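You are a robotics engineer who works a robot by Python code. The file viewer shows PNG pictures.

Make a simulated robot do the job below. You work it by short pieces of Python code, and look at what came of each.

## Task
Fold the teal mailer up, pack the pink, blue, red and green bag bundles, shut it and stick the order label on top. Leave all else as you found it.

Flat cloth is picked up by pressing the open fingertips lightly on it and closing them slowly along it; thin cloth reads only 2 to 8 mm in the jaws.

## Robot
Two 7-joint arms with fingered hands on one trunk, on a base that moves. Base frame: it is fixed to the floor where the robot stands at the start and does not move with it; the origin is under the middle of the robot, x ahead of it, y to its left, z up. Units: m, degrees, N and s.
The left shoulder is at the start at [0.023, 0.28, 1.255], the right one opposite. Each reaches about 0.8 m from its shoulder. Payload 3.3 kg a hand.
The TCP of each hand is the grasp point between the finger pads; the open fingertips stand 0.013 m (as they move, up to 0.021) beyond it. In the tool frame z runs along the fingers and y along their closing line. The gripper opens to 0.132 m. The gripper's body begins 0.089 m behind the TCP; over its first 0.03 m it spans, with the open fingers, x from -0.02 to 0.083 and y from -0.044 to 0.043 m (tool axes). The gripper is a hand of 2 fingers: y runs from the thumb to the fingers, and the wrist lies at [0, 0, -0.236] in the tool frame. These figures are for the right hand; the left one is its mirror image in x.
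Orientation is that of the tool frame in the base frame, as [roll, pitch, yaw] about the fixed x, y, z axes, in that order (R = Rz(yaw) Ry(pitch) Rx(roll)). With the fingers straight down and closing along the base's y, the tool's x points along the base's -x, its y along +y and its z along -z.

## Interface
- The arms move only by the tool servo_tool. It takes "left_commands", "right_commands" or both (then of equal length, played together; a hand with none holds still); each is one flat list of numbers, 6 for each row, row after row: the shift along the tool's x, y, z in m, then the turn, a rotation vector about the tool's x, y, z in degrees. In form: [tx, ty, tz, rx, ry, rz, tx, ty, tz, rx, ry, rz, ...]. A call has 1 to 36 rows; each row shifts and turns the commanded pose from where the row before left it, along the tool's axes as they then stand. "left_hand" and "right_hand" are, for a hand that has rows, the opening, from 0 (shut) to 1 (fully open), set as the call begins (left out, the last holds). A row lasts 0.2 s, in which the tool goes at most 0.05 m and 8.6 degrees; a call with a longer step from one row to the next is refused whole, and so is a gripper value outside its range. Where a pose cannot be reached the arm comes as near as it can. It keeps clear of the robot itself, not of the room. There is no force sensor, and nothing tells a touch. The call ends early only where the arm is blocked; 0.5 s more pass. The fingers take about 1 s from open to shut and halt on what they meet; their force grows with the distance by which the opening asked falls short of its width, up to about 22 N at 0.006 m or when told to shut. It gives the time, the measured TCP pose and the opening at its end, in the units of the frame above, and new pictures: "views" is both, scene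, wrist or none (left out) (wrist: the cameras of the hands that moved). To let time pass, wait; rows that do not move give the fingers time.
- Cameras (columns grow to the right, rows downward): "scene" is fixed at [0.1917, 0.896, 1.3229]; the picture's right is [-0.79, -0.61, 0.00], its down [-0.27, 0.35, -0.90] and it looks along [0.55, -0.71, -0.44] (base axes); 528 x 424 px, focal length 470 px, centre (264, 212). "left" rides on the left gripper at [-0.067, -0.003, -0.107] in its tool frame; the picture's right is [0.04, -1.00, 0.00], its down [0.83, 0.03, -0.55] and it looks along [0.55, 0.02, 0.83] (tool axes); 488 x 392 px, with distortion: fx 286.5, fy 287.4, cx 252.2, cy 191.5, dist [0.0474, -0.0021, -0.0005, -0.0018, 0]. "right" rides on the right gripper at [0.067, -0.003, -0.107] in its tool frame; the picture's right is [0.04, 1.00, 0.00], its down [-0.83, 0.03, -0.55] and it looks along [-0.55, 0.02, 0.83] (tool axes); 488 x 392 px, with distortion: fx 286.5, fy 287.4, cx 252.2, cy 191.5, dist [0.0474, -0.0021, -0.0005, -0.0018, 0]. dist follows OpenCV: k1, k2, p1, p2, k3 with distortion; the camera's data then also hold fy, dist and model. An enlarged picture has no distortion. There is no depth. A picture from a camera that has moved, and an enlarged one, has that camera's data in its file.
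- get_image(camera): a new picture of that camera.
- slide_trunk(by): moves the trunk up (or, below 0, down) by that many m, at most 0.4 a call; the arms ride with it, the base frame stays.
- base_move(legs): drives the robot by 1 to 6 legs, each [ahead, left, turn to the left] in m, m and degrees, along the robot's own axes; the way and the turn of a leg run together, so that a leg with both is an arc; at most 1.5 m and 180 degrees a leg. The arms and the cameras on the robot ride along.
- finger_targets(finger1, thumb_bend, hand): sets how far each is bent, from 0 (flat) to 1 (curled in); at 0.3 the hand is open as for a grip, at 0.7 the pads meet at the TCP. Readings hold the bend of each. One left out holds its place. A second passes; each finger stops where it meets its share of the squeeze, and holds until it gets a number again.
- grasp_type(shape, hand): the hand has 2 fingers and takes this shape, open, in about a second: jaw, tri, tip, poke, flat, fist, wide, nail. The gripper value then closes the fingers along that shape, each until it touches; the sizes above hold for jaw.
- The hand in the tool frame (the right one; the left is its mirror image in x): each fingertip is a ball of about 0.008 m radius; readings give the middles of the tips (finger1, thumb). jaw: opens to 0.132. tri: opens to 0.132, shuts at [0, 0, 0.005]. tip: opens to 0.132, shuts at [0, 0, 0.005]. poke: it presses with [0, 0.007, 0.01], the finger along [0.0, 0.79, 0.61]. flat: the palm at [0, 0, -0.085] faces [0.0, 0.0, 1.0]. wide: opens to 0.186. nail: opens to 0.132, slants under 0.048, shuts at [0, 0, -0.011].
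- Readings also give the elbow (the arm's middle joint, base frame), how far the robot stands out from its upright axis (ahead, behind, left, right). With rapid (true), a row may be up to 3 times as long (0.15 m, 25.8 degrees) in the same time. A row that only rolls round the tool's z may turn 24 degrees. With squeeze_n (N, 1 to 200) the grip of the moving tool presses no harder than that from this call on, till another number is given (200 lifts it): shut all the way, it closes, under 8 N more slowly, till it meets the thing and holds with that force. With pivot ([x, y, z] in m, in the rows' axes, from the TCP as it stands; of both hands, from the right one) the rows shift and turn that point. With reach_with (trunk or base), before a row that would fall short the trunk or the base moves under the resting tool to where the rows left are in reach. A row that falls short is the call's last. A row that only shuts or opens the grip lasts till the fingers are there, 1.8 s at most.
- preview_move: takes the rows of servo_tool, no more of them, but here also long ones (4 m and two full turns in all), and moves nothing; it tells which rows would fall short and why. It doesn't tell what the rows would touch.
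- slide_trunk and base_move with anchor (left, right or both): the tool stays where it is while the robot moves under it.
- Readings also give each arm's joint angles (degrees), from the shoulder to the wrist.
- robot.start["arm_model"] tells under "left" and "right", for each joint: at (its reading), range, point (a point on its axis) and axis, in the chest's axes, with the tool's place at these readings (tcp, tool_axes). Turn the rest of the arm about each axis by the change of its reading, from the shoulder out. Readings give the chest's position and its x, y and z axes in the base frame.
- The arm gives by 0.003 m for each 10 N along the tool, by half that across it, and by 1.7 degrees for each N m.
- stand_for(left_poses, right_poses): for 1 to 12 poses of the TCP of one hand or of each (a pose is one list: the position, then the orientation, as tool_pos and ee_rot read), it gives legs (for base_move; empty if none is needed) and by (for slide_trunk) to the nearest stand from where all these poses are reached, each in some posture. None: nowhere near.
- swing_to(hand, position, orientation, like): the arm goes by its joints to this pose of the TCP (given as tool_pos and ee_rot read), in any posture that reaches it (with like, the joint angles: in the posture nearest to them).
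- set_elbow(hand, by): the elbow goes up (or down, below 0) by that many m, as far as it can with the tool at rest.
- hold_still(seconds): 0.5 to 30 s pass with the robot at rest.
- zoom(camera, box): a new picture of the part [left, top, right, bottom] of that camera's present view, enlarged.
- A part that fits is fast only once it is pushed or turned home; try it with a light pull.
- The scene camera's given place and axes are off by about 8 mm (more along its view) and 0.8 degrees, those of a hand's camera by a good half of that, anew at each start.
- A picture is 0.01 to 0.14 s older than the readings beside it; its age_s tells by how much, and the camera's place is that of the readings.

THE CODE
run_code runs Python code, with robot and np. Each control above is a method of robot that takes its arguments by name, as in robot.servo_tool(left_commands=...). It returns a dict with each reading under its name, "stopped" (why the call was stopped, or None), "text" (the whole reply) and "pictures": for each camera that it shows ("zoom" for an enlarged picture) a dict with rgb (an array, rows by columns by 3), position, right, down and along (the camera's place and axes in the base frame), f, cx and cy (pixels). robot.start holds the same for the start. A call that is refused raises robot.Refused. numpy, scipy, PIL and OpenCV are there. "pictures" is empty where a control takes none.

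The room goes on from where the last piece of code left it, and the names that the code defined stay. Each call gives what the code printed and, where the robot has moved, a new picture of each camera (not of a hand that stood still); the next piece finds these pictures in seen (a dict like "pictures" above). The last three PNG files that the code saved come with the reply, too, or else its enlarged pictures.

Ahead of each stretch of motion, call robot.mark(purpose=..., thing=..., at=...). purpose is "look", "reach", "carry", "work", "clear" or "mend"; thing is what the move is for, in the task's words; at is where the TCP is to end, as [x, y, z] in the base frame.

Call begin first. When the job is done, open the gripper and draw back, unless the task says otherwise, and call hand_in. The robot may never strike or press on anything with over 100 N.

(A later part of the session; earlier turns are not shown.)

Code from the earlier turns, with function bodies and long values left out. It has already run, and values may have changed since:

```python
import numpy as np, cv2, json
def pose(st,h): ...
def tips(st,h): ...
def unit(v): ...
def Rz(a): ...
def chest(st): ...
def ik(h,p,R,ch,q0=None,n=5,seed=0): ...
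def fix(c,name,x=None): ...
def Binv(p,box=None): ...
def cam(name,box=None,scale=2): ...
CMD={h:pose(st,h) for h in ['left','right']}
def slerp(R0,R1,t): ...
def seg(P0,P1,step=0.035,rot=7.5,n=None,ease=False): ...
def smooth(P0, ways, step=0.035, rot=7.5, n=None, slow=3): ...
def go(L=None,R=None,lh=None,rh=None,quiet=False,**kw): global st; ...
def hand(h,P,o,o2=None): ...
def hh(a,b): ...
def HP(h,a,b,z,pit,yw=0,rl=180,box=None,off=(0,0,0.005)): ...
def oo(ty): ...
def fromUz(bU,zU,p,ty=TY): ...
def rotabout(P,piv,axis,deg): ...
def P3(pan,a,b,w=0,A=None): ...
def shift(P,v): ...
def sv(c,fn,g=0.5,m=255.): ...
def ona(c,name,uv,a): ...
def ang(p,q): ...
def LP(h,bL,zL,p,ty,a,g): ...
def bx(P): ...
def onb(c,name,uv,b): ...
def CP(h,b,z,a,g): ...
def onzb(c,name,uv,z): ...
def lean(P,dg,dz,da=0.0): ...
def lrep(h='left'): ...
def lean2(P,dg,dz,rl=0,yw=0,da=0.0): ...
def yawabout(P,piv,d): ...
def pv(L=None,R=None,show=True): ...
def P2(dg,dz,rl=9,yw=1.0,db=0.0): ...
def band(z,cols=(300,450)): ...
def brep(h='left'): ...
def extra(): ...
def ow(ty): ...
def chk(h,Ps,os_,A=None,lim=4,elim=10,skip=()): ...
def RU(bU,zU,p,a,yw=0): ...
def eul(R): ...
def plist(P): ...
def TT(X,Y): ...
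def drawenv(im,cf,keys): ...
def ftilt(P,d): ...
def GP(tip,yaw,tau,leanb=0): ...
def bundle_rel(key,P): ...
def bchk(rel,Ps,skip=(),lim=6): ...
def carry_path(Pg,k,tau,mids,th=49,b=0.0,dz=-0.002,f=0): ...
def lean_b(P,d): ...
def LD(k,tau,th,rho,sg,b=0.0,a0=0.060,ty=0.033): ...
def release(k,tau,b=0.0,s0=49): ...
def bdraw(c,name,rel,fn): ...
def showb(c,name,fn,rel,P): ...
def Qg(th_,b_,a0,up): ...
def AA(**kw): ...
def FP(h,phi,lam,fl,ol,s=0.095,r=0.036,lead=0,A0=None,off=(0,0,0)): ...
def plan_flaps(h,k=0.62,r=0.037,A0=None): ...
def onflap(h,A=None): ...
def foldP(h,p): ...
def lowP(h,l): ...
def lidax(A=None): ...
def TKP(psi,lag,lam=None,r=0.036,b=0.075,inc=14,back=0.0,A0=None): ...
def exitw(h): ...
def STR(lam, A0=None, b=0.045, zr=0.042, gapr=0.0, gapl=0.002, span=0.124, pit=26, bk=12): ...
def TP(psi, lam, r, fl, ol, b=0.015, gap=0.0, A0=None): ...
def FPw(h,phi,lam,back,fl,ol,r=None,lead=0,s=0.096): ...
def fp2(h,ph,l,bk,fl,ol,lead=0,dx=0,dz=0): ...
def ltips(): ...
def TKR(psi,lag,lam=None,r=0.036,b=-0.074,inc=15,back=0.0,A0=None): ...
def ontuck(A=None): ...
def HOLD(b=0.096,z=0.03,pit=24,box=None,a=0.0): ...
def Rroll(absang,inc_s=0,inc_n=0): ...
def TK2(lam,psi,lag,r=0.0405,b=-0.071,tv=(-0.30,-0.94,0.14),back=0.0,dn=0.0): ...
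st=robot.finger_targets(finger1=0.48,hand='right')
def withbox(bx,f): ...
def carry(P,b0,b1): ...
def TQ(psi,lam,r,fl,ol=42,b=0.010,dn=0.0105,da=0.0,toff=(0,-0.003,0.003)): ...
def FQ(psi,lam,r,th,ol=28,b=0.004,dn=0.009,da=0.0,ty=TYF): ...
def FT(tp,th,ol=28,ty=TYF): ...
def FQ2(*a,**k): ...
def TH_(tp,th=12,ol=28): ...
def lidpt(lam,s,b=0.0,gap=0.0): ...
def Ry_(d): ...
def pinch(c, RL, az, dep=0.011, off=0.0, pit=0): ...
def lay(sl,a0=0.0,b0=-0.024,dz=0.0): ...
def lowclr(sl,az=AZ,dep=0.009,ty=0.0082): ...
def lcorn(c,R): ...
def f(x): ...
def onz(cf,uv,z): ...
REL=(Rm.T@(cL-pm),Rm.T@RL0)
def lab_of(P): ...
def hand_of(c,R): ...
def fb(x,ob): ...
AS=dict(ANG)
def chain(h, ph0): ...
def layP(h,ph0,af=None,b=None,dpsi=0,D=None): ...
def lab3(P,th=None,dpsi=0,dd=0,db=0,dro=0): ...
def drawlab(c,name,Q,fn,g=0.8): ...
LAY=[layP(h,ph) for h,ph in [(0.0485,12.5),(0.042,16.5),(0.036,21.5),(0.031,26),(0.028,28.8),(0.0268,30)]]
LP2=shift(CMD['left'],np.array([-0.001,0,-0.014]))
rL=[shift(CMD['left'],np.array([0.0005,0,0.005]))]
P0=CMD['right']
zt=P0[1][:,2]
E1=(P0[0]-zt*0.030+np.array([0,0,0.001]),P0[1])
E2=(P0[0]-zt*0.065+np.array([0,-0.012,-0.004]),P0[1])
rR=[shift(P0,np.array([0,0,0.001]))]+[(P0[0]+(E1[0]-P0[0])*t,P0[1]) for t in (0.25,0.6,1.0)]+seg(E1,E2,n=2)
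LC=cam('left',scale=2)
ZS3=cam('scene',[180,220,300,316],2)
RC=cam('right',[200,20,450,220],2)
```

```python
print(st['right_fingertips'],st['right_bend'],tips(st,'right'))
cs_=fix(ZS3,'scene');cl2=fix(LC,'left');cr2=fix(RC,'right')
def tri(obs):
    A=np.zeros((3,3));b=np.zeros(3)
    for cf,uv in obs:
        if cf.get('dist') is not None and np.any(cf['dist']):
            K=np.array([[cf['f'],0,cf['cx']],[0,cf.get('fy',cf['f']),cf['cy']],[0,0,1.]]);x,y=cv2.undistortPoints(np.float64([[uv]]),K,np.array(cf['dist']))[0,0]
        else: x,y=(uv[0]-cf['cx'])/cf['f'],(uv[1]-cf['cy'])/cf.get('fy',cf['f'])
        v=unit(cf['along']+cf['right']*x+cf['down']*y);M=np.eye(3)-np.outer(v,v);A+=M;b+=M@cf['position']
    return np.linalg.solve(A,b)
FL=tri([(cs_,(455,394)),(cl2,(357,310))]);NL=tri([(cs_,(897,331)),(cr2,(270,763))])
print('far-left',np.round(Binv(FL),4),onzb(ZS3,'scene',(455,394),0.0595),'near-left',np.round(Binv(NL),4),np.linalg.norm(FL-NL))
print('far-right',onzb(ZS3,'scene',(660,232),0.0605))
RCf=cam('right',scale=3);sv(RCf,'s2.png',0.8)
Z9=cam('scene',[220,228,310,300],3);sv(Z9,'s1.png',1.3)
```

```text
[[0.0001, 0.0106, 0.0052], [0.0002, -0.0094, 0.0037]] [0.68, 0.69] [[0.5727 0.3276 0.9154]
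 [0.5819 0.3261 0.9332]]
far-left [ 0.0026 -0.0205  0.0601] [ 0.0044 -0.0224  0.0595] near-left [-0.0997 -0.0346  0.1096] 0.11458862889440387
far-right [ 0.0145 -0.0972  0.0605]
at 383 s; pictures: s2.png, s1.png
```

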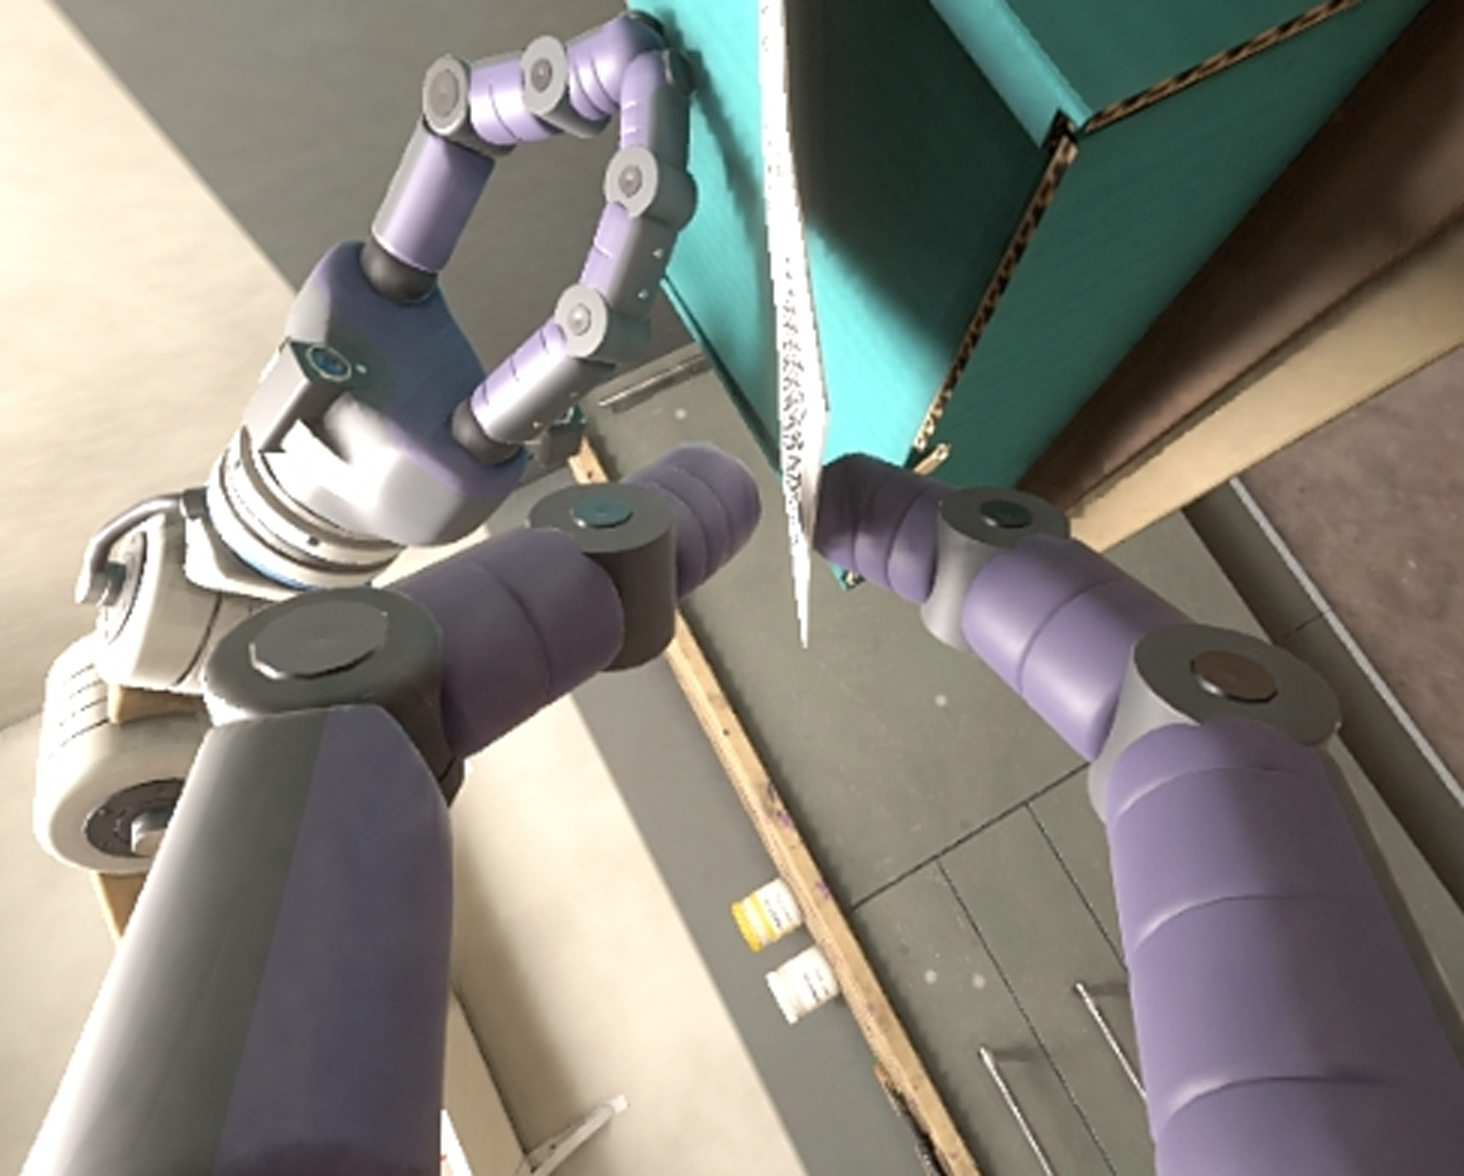

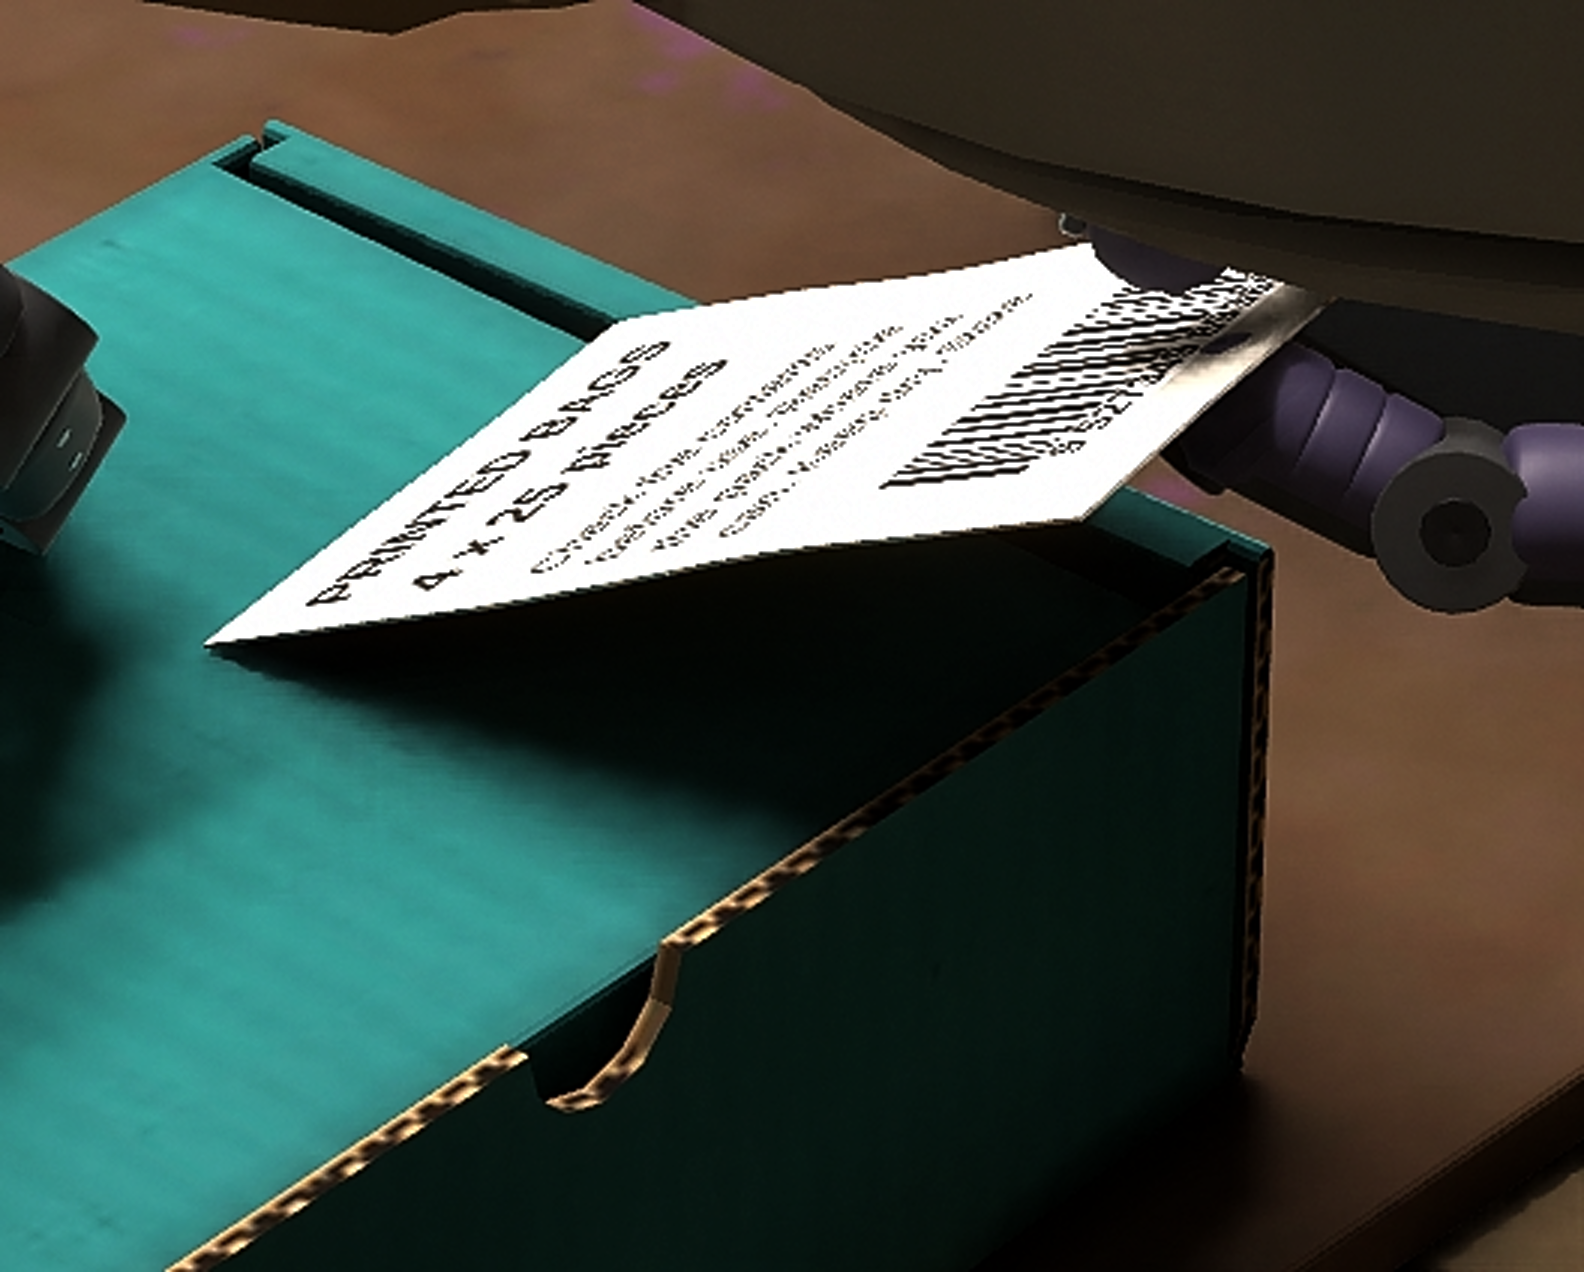

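```python
c9=fix(Z9,'scene')
def onplane(cf,uv,p0,n):
    v=cf['along']+cf['right']*(uv[0]-cf['cx'])/cf['f']+cf['down']*(uv[1]-cf['cy'])/cf.get('fy',cf['f']);return cf['position']+v*((p0-cf['position'])@n)/(v@n)
nn=unit(np.cross(FL-NL,[0,0,1]))
g=Z9['rgb'].astype(float).min(2)
prof=[]
for u in range(215,1085,60):
    col=g[480:700,u];k=np.where(col>170)[0].max()+480;p=onplane(c9,(u,k),FL,nn);d=unit(FL-NL);prof.append((round((p-NL)@d*1000,1),round(((p-NL)-((p-NL)@d)*d)[2]*1000,1)))
print(prof)
zz=cam('right',[235,135,305,205],2);sv(zz,'s2.png',0.9)
zl_=cam('left',[0,130,220,306],2);sv(zl_,'s3.png',1.3)
```

```text
[(np.float64(112.5), np.float64(1.2)), (np.float64(104.2), np.float64(1.0)), (np.float64(95.9), np.float64(0.9)), (np.float64(87.7), np.float64(0.9)), (np.float64(79.6), np.float64(0.9)), (np.float64(71.6), np.float64(0.9)), (np.float64(63.7), np.float64(1.0)), (np.float64(55.7), np.float64(1.3)), (np.float64(47.8), np.float64(1.6)), (np.float64(40.2), np.float64(1.7)), (np.float64(32.7), np.float64(1.7)), (np.float64(25.4), np.float64(1.4)), (np.float64(18.2), np.float64(1.1)), (np.float64(11.0), np.float64(1.1)), (np.float64(3.9), np.float64(0.9))]
at 383 s; pictures: s2.png, s3.png
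```

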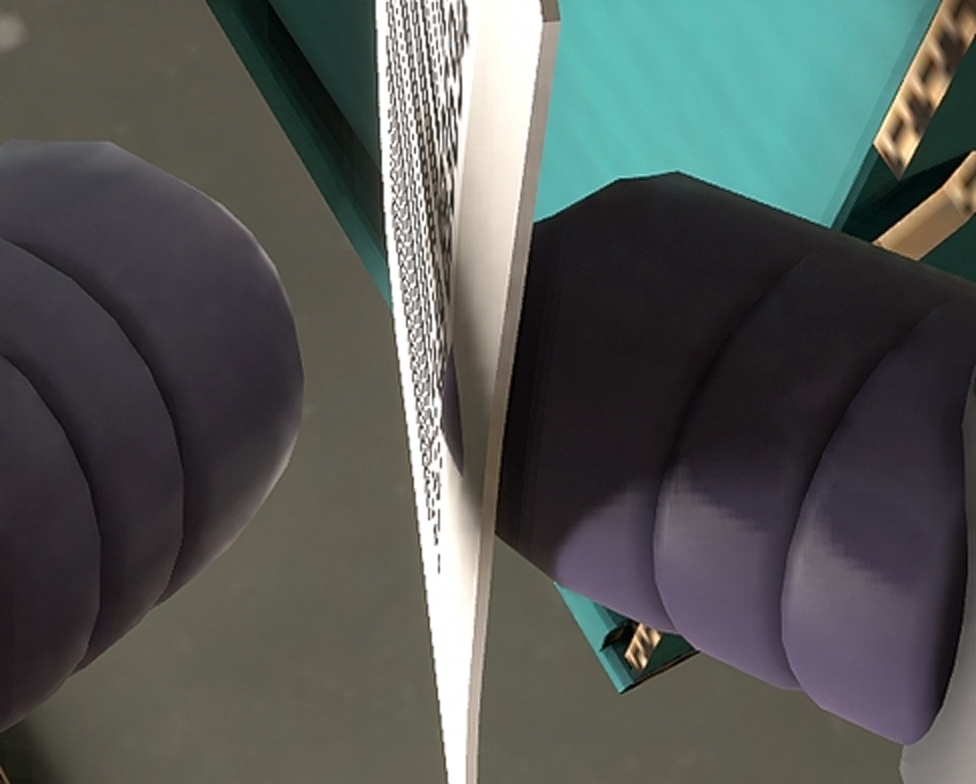

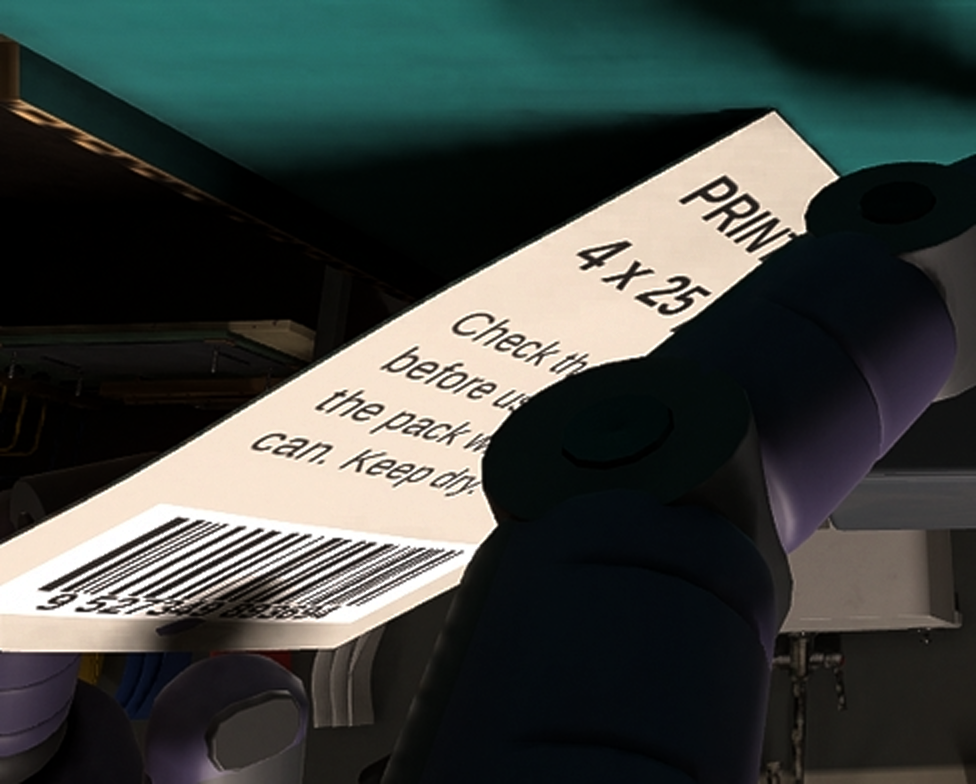

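```python
robot.mark(purpose='mend',thing='order label',at=[float(x) for x in LAY[-1][0]])
go(None,[CMD['right']],rh=0.0,squeeze_n=4)
Z9=cam('scene',[220,228,310,300],3);sv(Z9,'s1.png',1.3)
RC=cam('right',[200,20,450,220],2);sv(RC,'s2.png',0.9)
LC=cam('left',scale=2);sv(LC,'s3.png',0.9)
print(st['right_fingertips'])
```

```text
t 384.3 chest [0.2535, 0.4222, 1.2546] stopped None
  left [0.7039 0.3767 0.8897] err mm [ 0.6 -3.9  0.2] deg [ 0.3 -0.4 -0.2] gap 0.0 q [84.0, 14.7, -111.9, 72.9, -28.8, 17.1, -21.6] el [0.5864, 0.7172, 1.2127]
  right [0.5746 0.3238 0.9262] err mm [-2.2 -0.8  1.3] deg [ 0.2 -0.2 -0. ] gap 0.0022 q [23.2, 48.2, -81.4, 128.8, 19.3, -30.5, -127.4] el [0.3081, -0.0643, 1.0606]
[[-0.0009, 0.0094, 0.0045], [-0.0009, -0.0046, 0.0041]]
at 384 s; pictures: scene, right, s1.png, s2.png, s3.png
```

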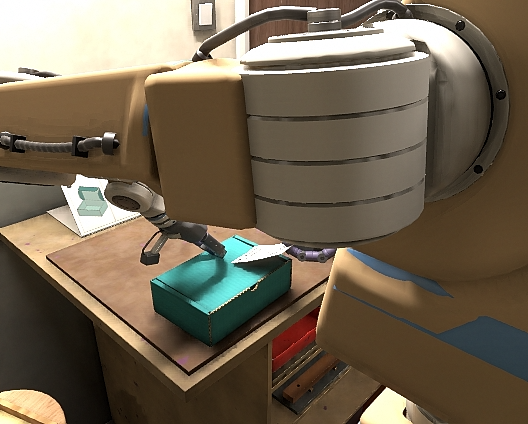

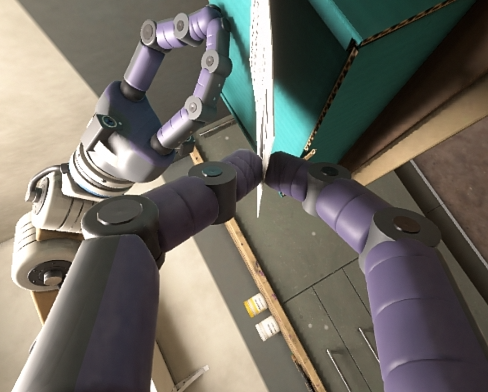

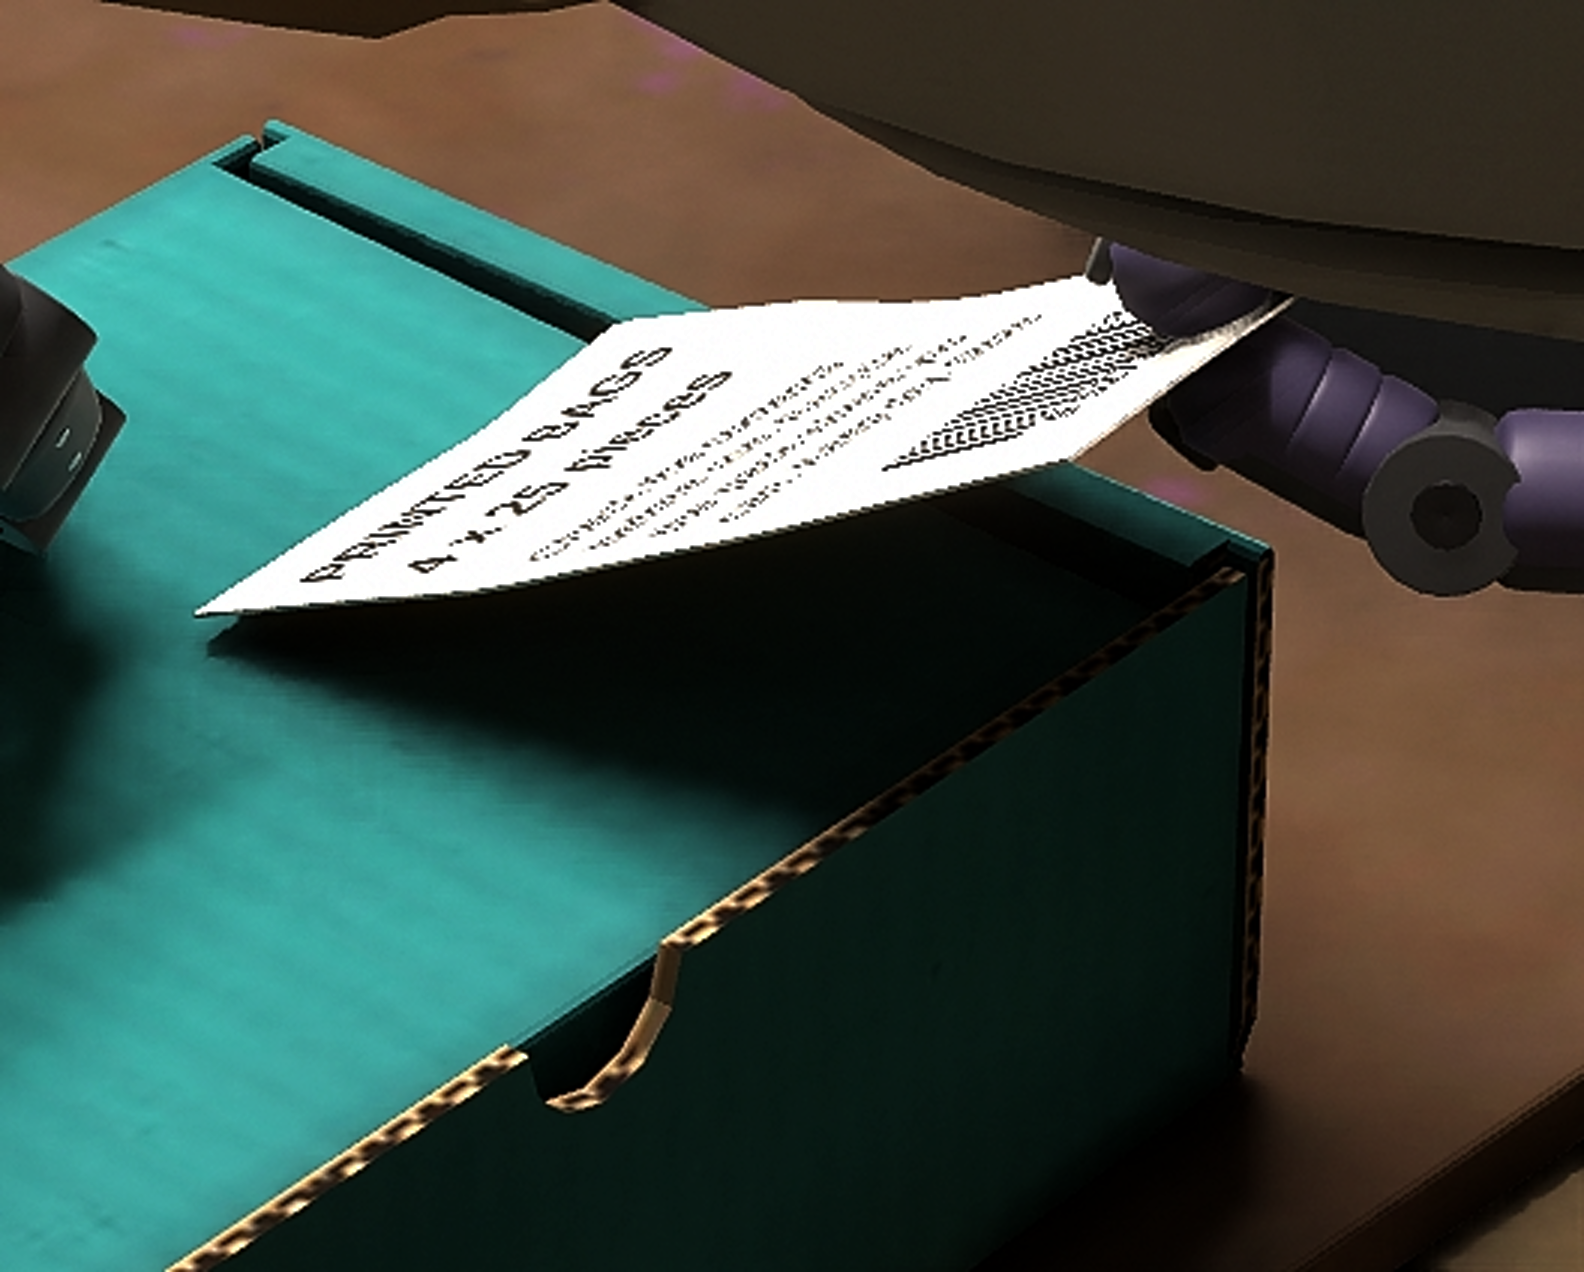

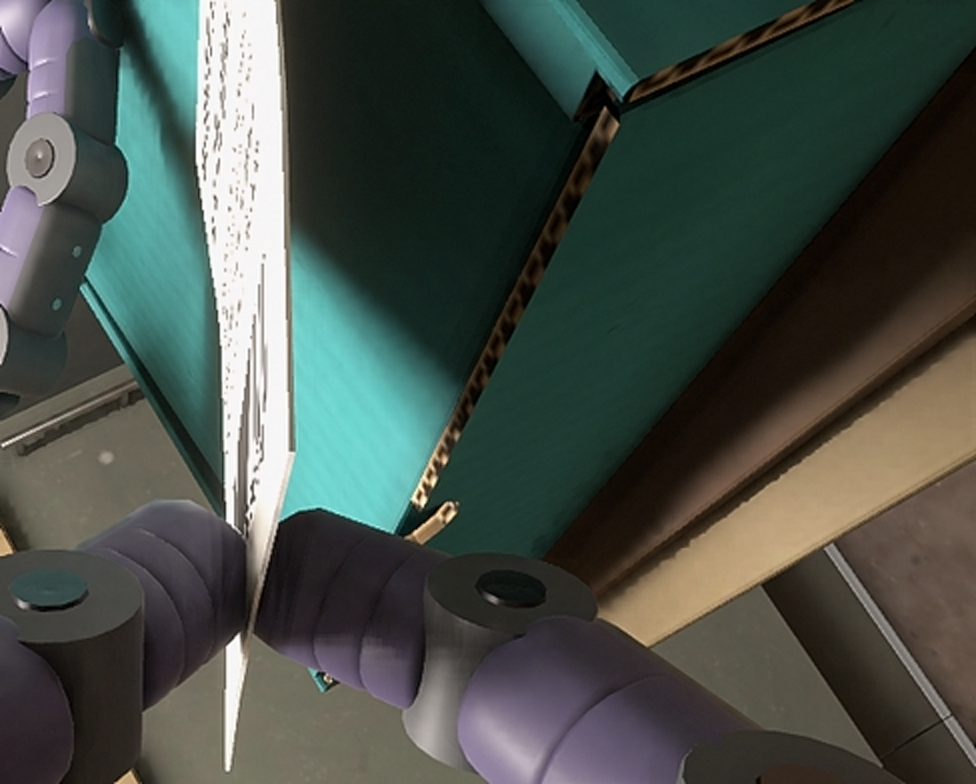

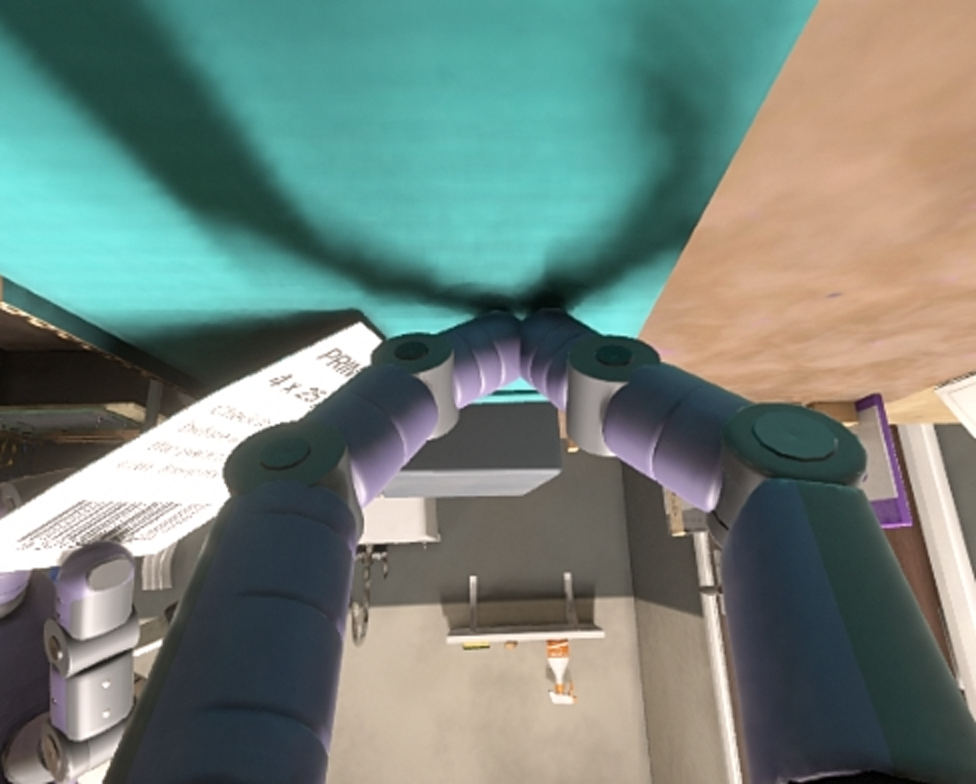

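```python
c9=fix(Z9,'scene');cr2=fix(RC,'right');cl2=fix(LC,'left')
NL=tri([(c9,(1073,460)),(cr2,(228,771))]);FL=tri([(c9,(196,612)),(cl2,(361,322))]);NR=tri([(cr2,(293,452)),(cl2,(150,555))])
pm,Rm=pose(st,'right');Rl=Rm@REL[1];pp=tips(st,'right').mean(0)
for n_,p in (('NL',NL),('FL',FL),('NR',NR)): print(n_,np.round(Rl.T@(p-pp),4),np.round(Binv(p),4))
print(np.linalg.norm(NL-NR))
d=Rl.T@(FL-NL);e=Rl.T@(NL-NR);print(np.degrees(np.arctan2(d[1],d[0])),np.degrees(np.arctan2(-e[0],e[1])),np.degrees(np.arctan2(e[2],e[1])))
```

```text
NL [-0.0121  0.0387 -0.0008] [-0.0975 -0.0348  0.115 ]
FL [0.1015 0.0529 0.0047] [ 0.0038 -0.0204  0.0635]
NR [-0.0015 -0.0333 -0.0026] [-0.0892 -0.1068  0.1079]
0.07278449984025531
7.122717376441244 8.384090498377118 1.458698086147157
at 384 s; pictures: none, as the robot has not moved
```

```python
REL=(REL[0],REL[1]@Rz(7.5));PINCH_T=np.array([-0.0009,0.0024,0.0043]);DEP=0.0072;BL=-0.0218;AF=0.0585;ZLID=0.0605
P0=CMD['right']
HOV=layP(0.066,20);print(chain(0.066,20))
wa=(P0[0]+np.array([0.002,0.003,0.014]),slerp(P0[1],HOV[1],0.6))
rR=smooth(P0,[wa,HOV],step=0.022,slow=2)
LH=HP('left',0.036,0.036,0.0615+0.040,50,0,180)
la=shift(CMD['left'],np.array([0,0.004,0.018]))
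rL=[la]+seg(la,LH,n=2)
LAY=[layP(h,ph) for h,ph in [(0.057,20.5),(0.047,23),(0.038,26),(0.031,28.5),(0.0275,30)]]
chk('right',rR+LAY,0.0,A=AS,lim=8,elim=12)
print([ik('right',*P,chest(st),q0=st['right_joint angles'],n=1)[:2] for P in (HOV,LAY[-1])])
ok=pv(rL,rR+LAY)
robot.mark(purpose='mend',thing='order label',at=[float(x) for x in LAY[-1][0]])
if ok and pv(rL,rR): go(rL,rR,lh=ow(0.017))
LC=cam('left',scale=3); ZS3=cam('scene',[180,215,300,311],2)
Q=lab3(pose(st,'right'),[2,14.5,3.5],db=0.0018);print(np.round([[Binv(q) for q in s] for s in Q],4))
drawlab(LC,'left',Q,'s3.png');drawlab(ZS3,'scene',Q,'s1.png')
```

```text
[[-0.0067  0.0687]
 [ 0.0286  0.0544]
 [ 0.0594  0.0319]
 [ 0.0887  0.0075]]
[(26, array([  39,   29, -102,  118,   48,  -40, -141])), (28, array([  37,   31,  -96,  116,   34,  -44, -128]))]
10 rows | ['every row is in reach']
5 rows | ['every row is in reach']
t 385.7 chest [0.254, 0.422, 1.2561] stopped None
  left [0.7028 0.4321 0.9181] err mm [-0.3 -2.6 -0.4] deg [ 0.3 -0.4 -0.2] gap 0.017 q [89.3, 25.1, -113.4, 83.7, -29.2, 17.9, -21.5] el [0.5799, 0.7691, 1.2383]
  right [0.6307 0.3723 0.9437] err mm [-1.5 -1.2  0.6] deg [ 0.1 -0.   0.2] gap 0.0013 q [20.6, 28.8, -78.6, 119.3, 33.2, -36.2, -149.4] el [0.3256, 0.0143, 1.0065]
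[[[-0.0385  0.0168  0.1299]
  [-0.0032  0.017   0.1156]
  [ 0.0274  0.0171  0.093 ]
  [ 0.0566  0.0173  0.0685]]

 [[-0.0382 -0.0594  0.1298]
  [-0.0029 -0.0592  0.1155]
  [ 0.0278 -0.0591  0.0929]
  [ 0.0569 -0.0589  0.0684]]]
at 386 s; pictures: scene, right, left, s3.png, s1.png
```

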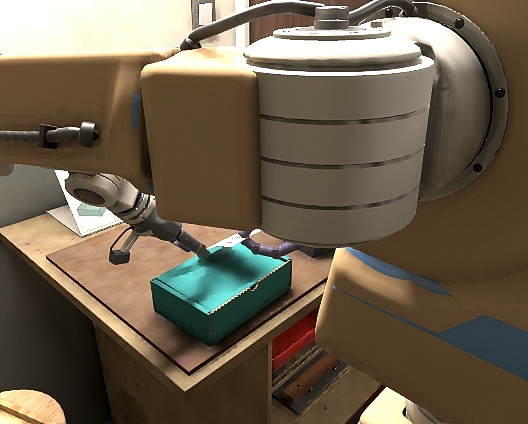

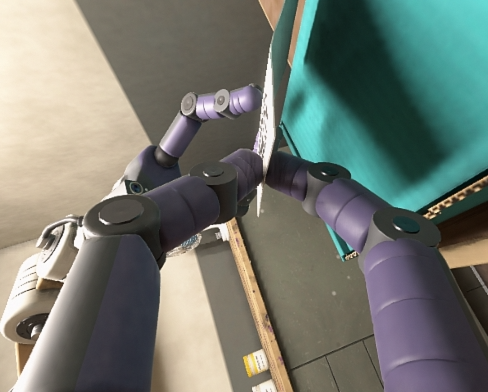

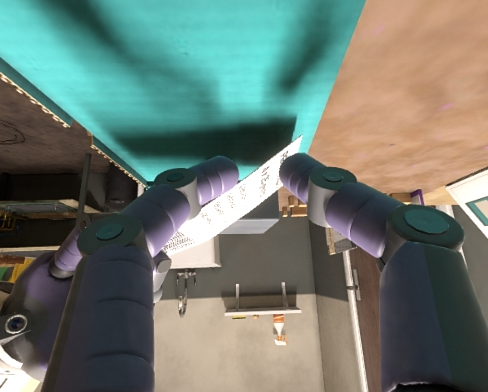

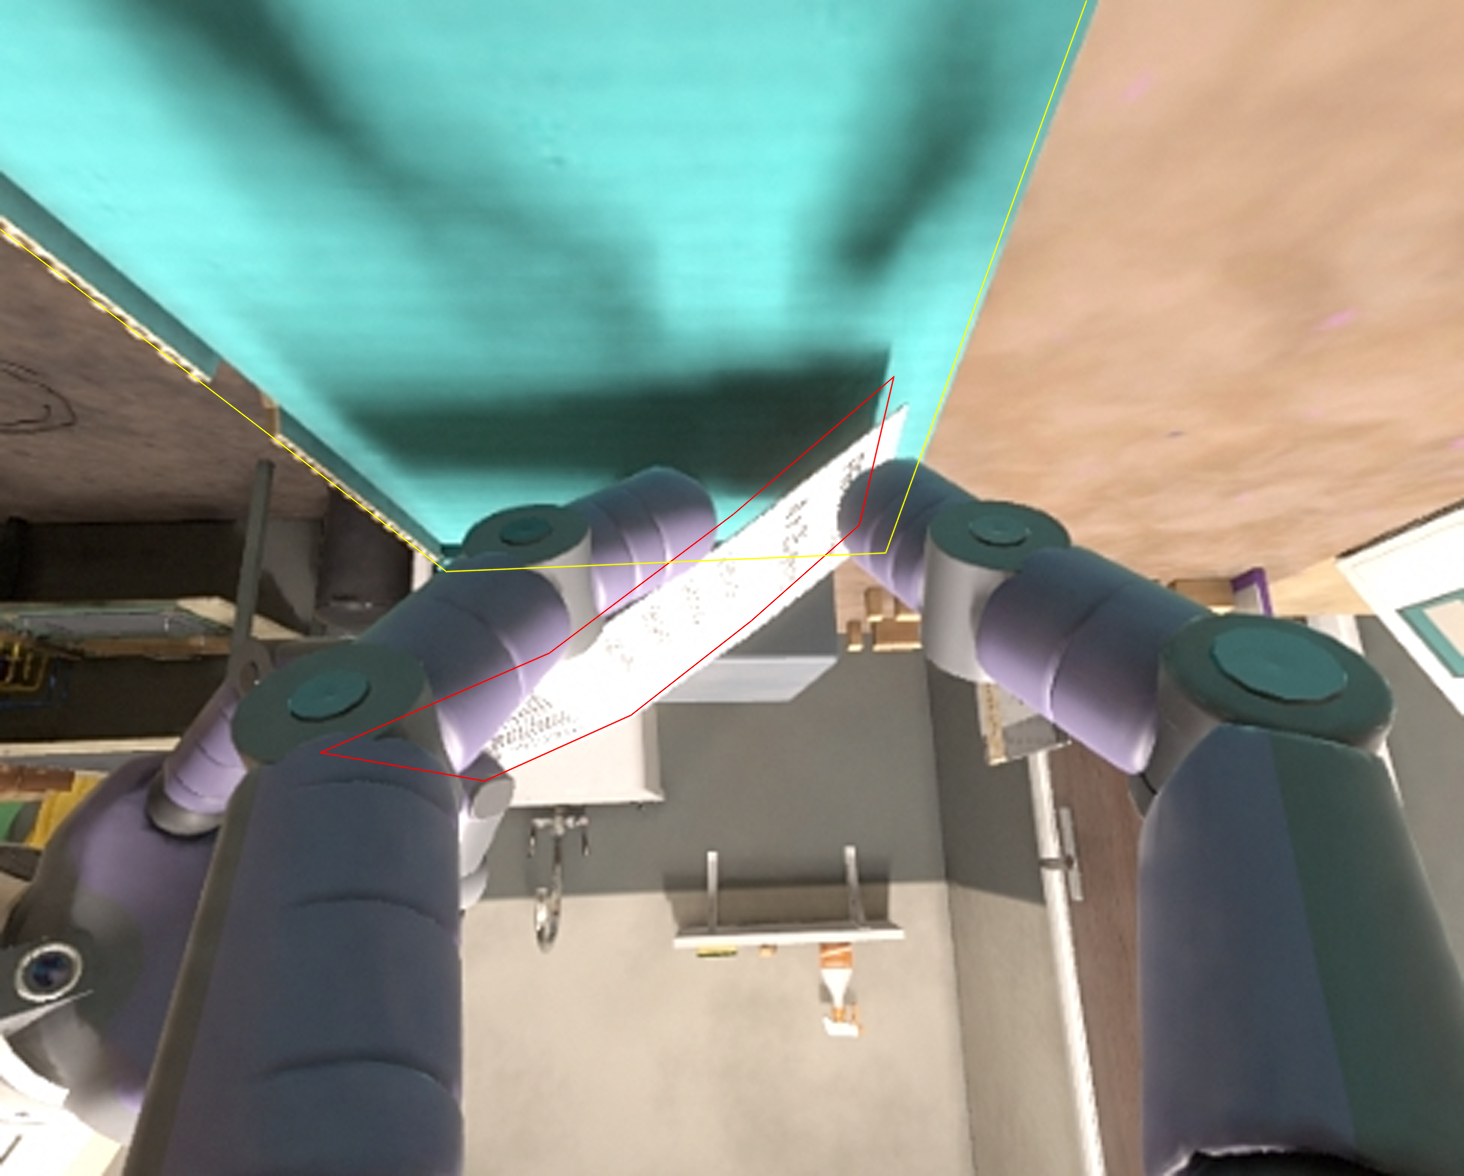

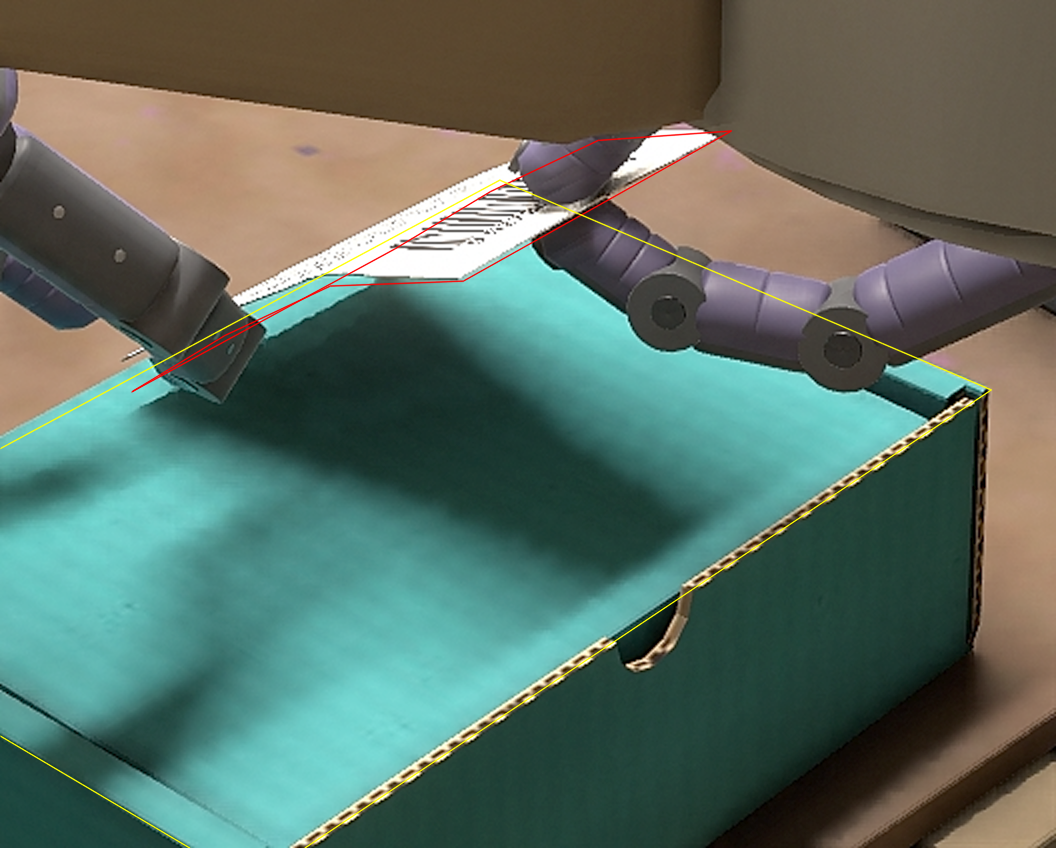

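```python
for rl in (177.8,182.2):
    P=HP('left',0.036,-0.017,0.08,50,0,rl);print(rl,np.round([Binv(P[0]+P[1]@np.array([0,s*0.017,0.005])) for s in (1,-1)],4).tolist())
RLP=177.8 if (HP('left',0,0,0.08,50,0,177.8)[1][2,1]<0) else 182.2
RLP=180+(RLP-180)*1.4
LP1=HP('left',0.0355,-0.017,0.0615+0.008+0.011,50,0,RLP)
LM=HP('left',0.0355,0.004,0.0615+0.034,50,0,RLP)
rL=[CMD['left']]*2+seg(CMD['left'],LM,n=2)+seg(LM,LP1,n=2)
print(RLP,hh(hand('left',LP1,oo(0.017)),hand('right',LAY[-1],0.0,oo(0.035))))
robot.mark(purpose='mend',thing='order label',at=[float(x) for x in LAY[-1][0]])
if pv(rL,LAY): go(rL,LAY)
LC=cam('left',scale=3); ZS3=cam('scene',[180,220,300,316],2)
sv(LC,'s3.png',0.9);sv(ZS3,'s1.png',0.9);print(tips(st,'left'))
```

```text
177.8 [[0.019, -0.0175, 0.0804], [0.053, -0.0165, 0.0796]]
182.2 [[0.019, -0.0165, 0.0796], [0.053, -0.0175, 0.0804]]
183.07999999999998 (20, 'f1 l1', 'th tip')
6 rows | ['every row is in reach']
t 387.5 chest [0.2539, 0.421, 1.255] stopped None
  left [0.6989 0.3792 0.8961] err mm [-1.5 -2.5 -1.4] deg [ 0.2 -0.1 -0.2] gap 0.017 q [85.8, 15.5, -113.0, 75.6, -28.0, 16.6, -22.6] el [0.5827, 0.7235, 1.2204]
  right [0.6191 0.3737 0.9062] err mm [-1.4 -0.3  1.3] deg [ 0.1  0.1 -0.1] gap 0.0013 q [22.6, 29.9, -79.1, 118.2, 25.2, -42.4, -136.5] el [0.3318, 0.0109, 1.011]
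[[0.6823 0.3769 0.892 ]
 [0.7165 0.3744 0.8932]]
at 387 s; pictures: scene, right, left, s3.png, s1.png
```

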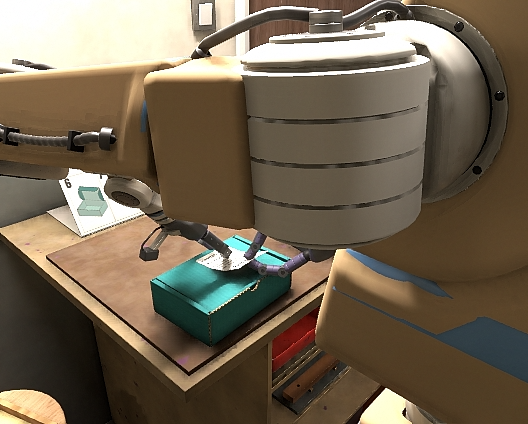

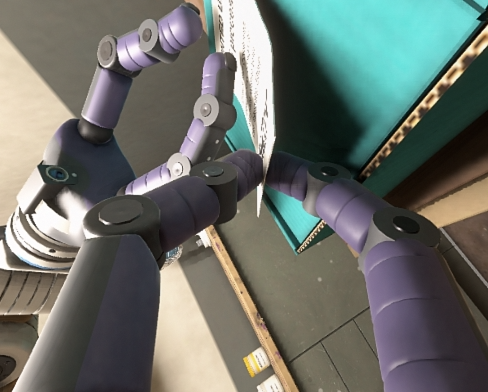

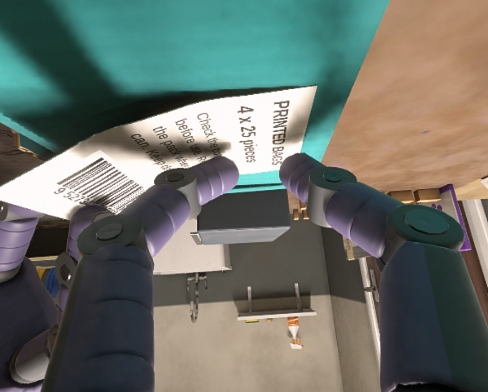

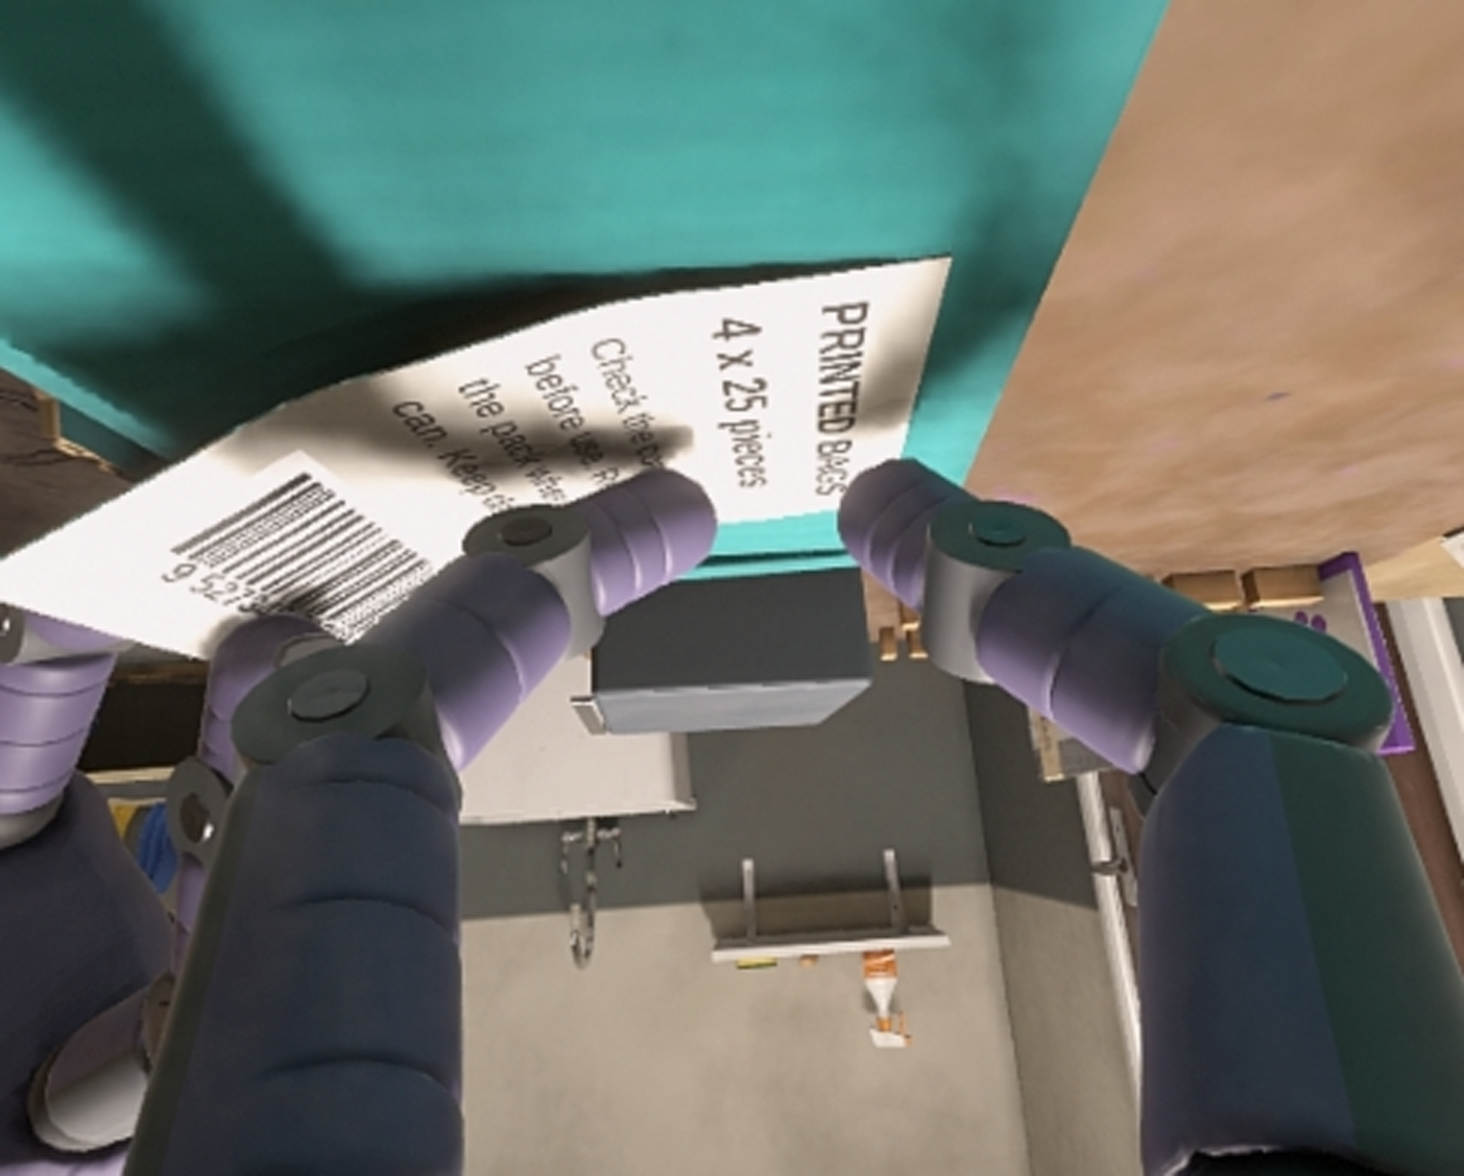

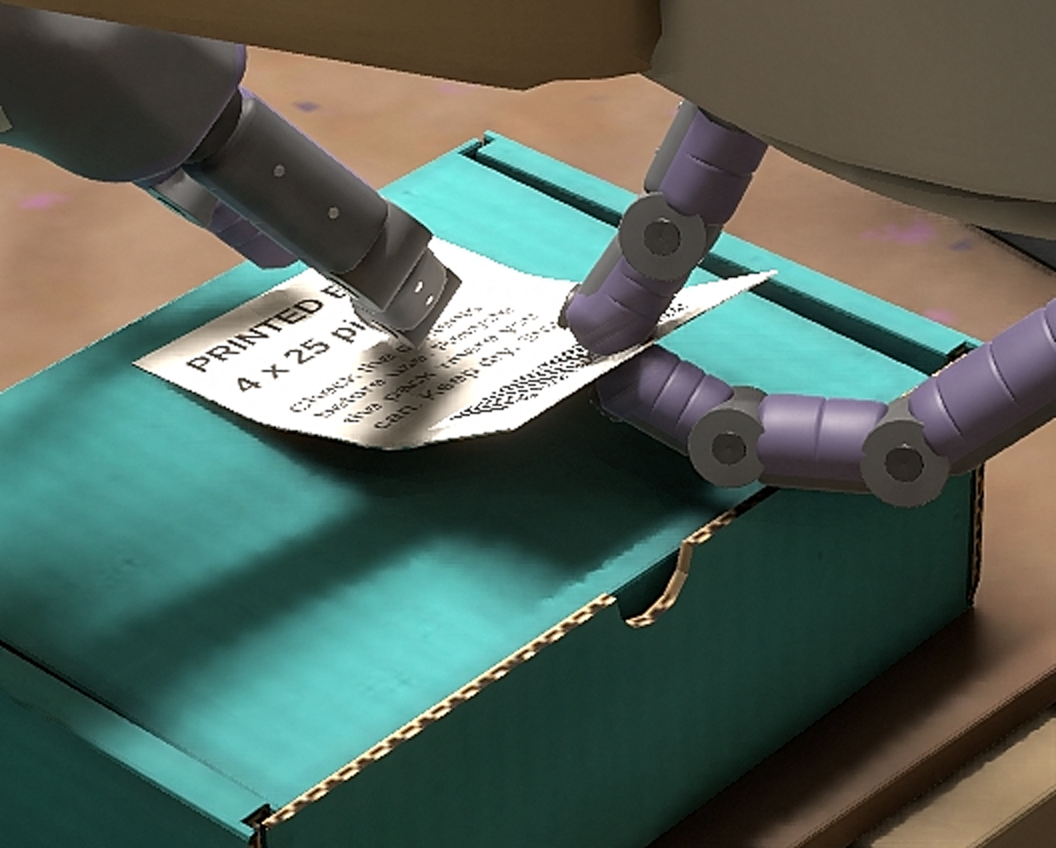

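```python
cs_=fix(ZS3,'scene');cl2=fix(LC,'left')
print('FL',np.round(Binv(tri([(cs_,(133,362)),(cl2,(951,257))])),4),onzb(ZS3,'scene',(133,362),0.0625),'FR',onzb(ZS3,'scene',(437,237),0.0625))
print([np.round(Binv(p),4) for p in tips(st,'left')])
```

```text
FL [0.0575 0.0169 0.0636] [0.0598 0.0147 0.0625] FR [ 0.0476 -0.062   0.0625]
[array([ 0.0176, -0.0194,  0.0788]), array([ 0.0519, -0.0204,  0.08  ])]
at 387 s; pictures: none, as the robot has not moved
```

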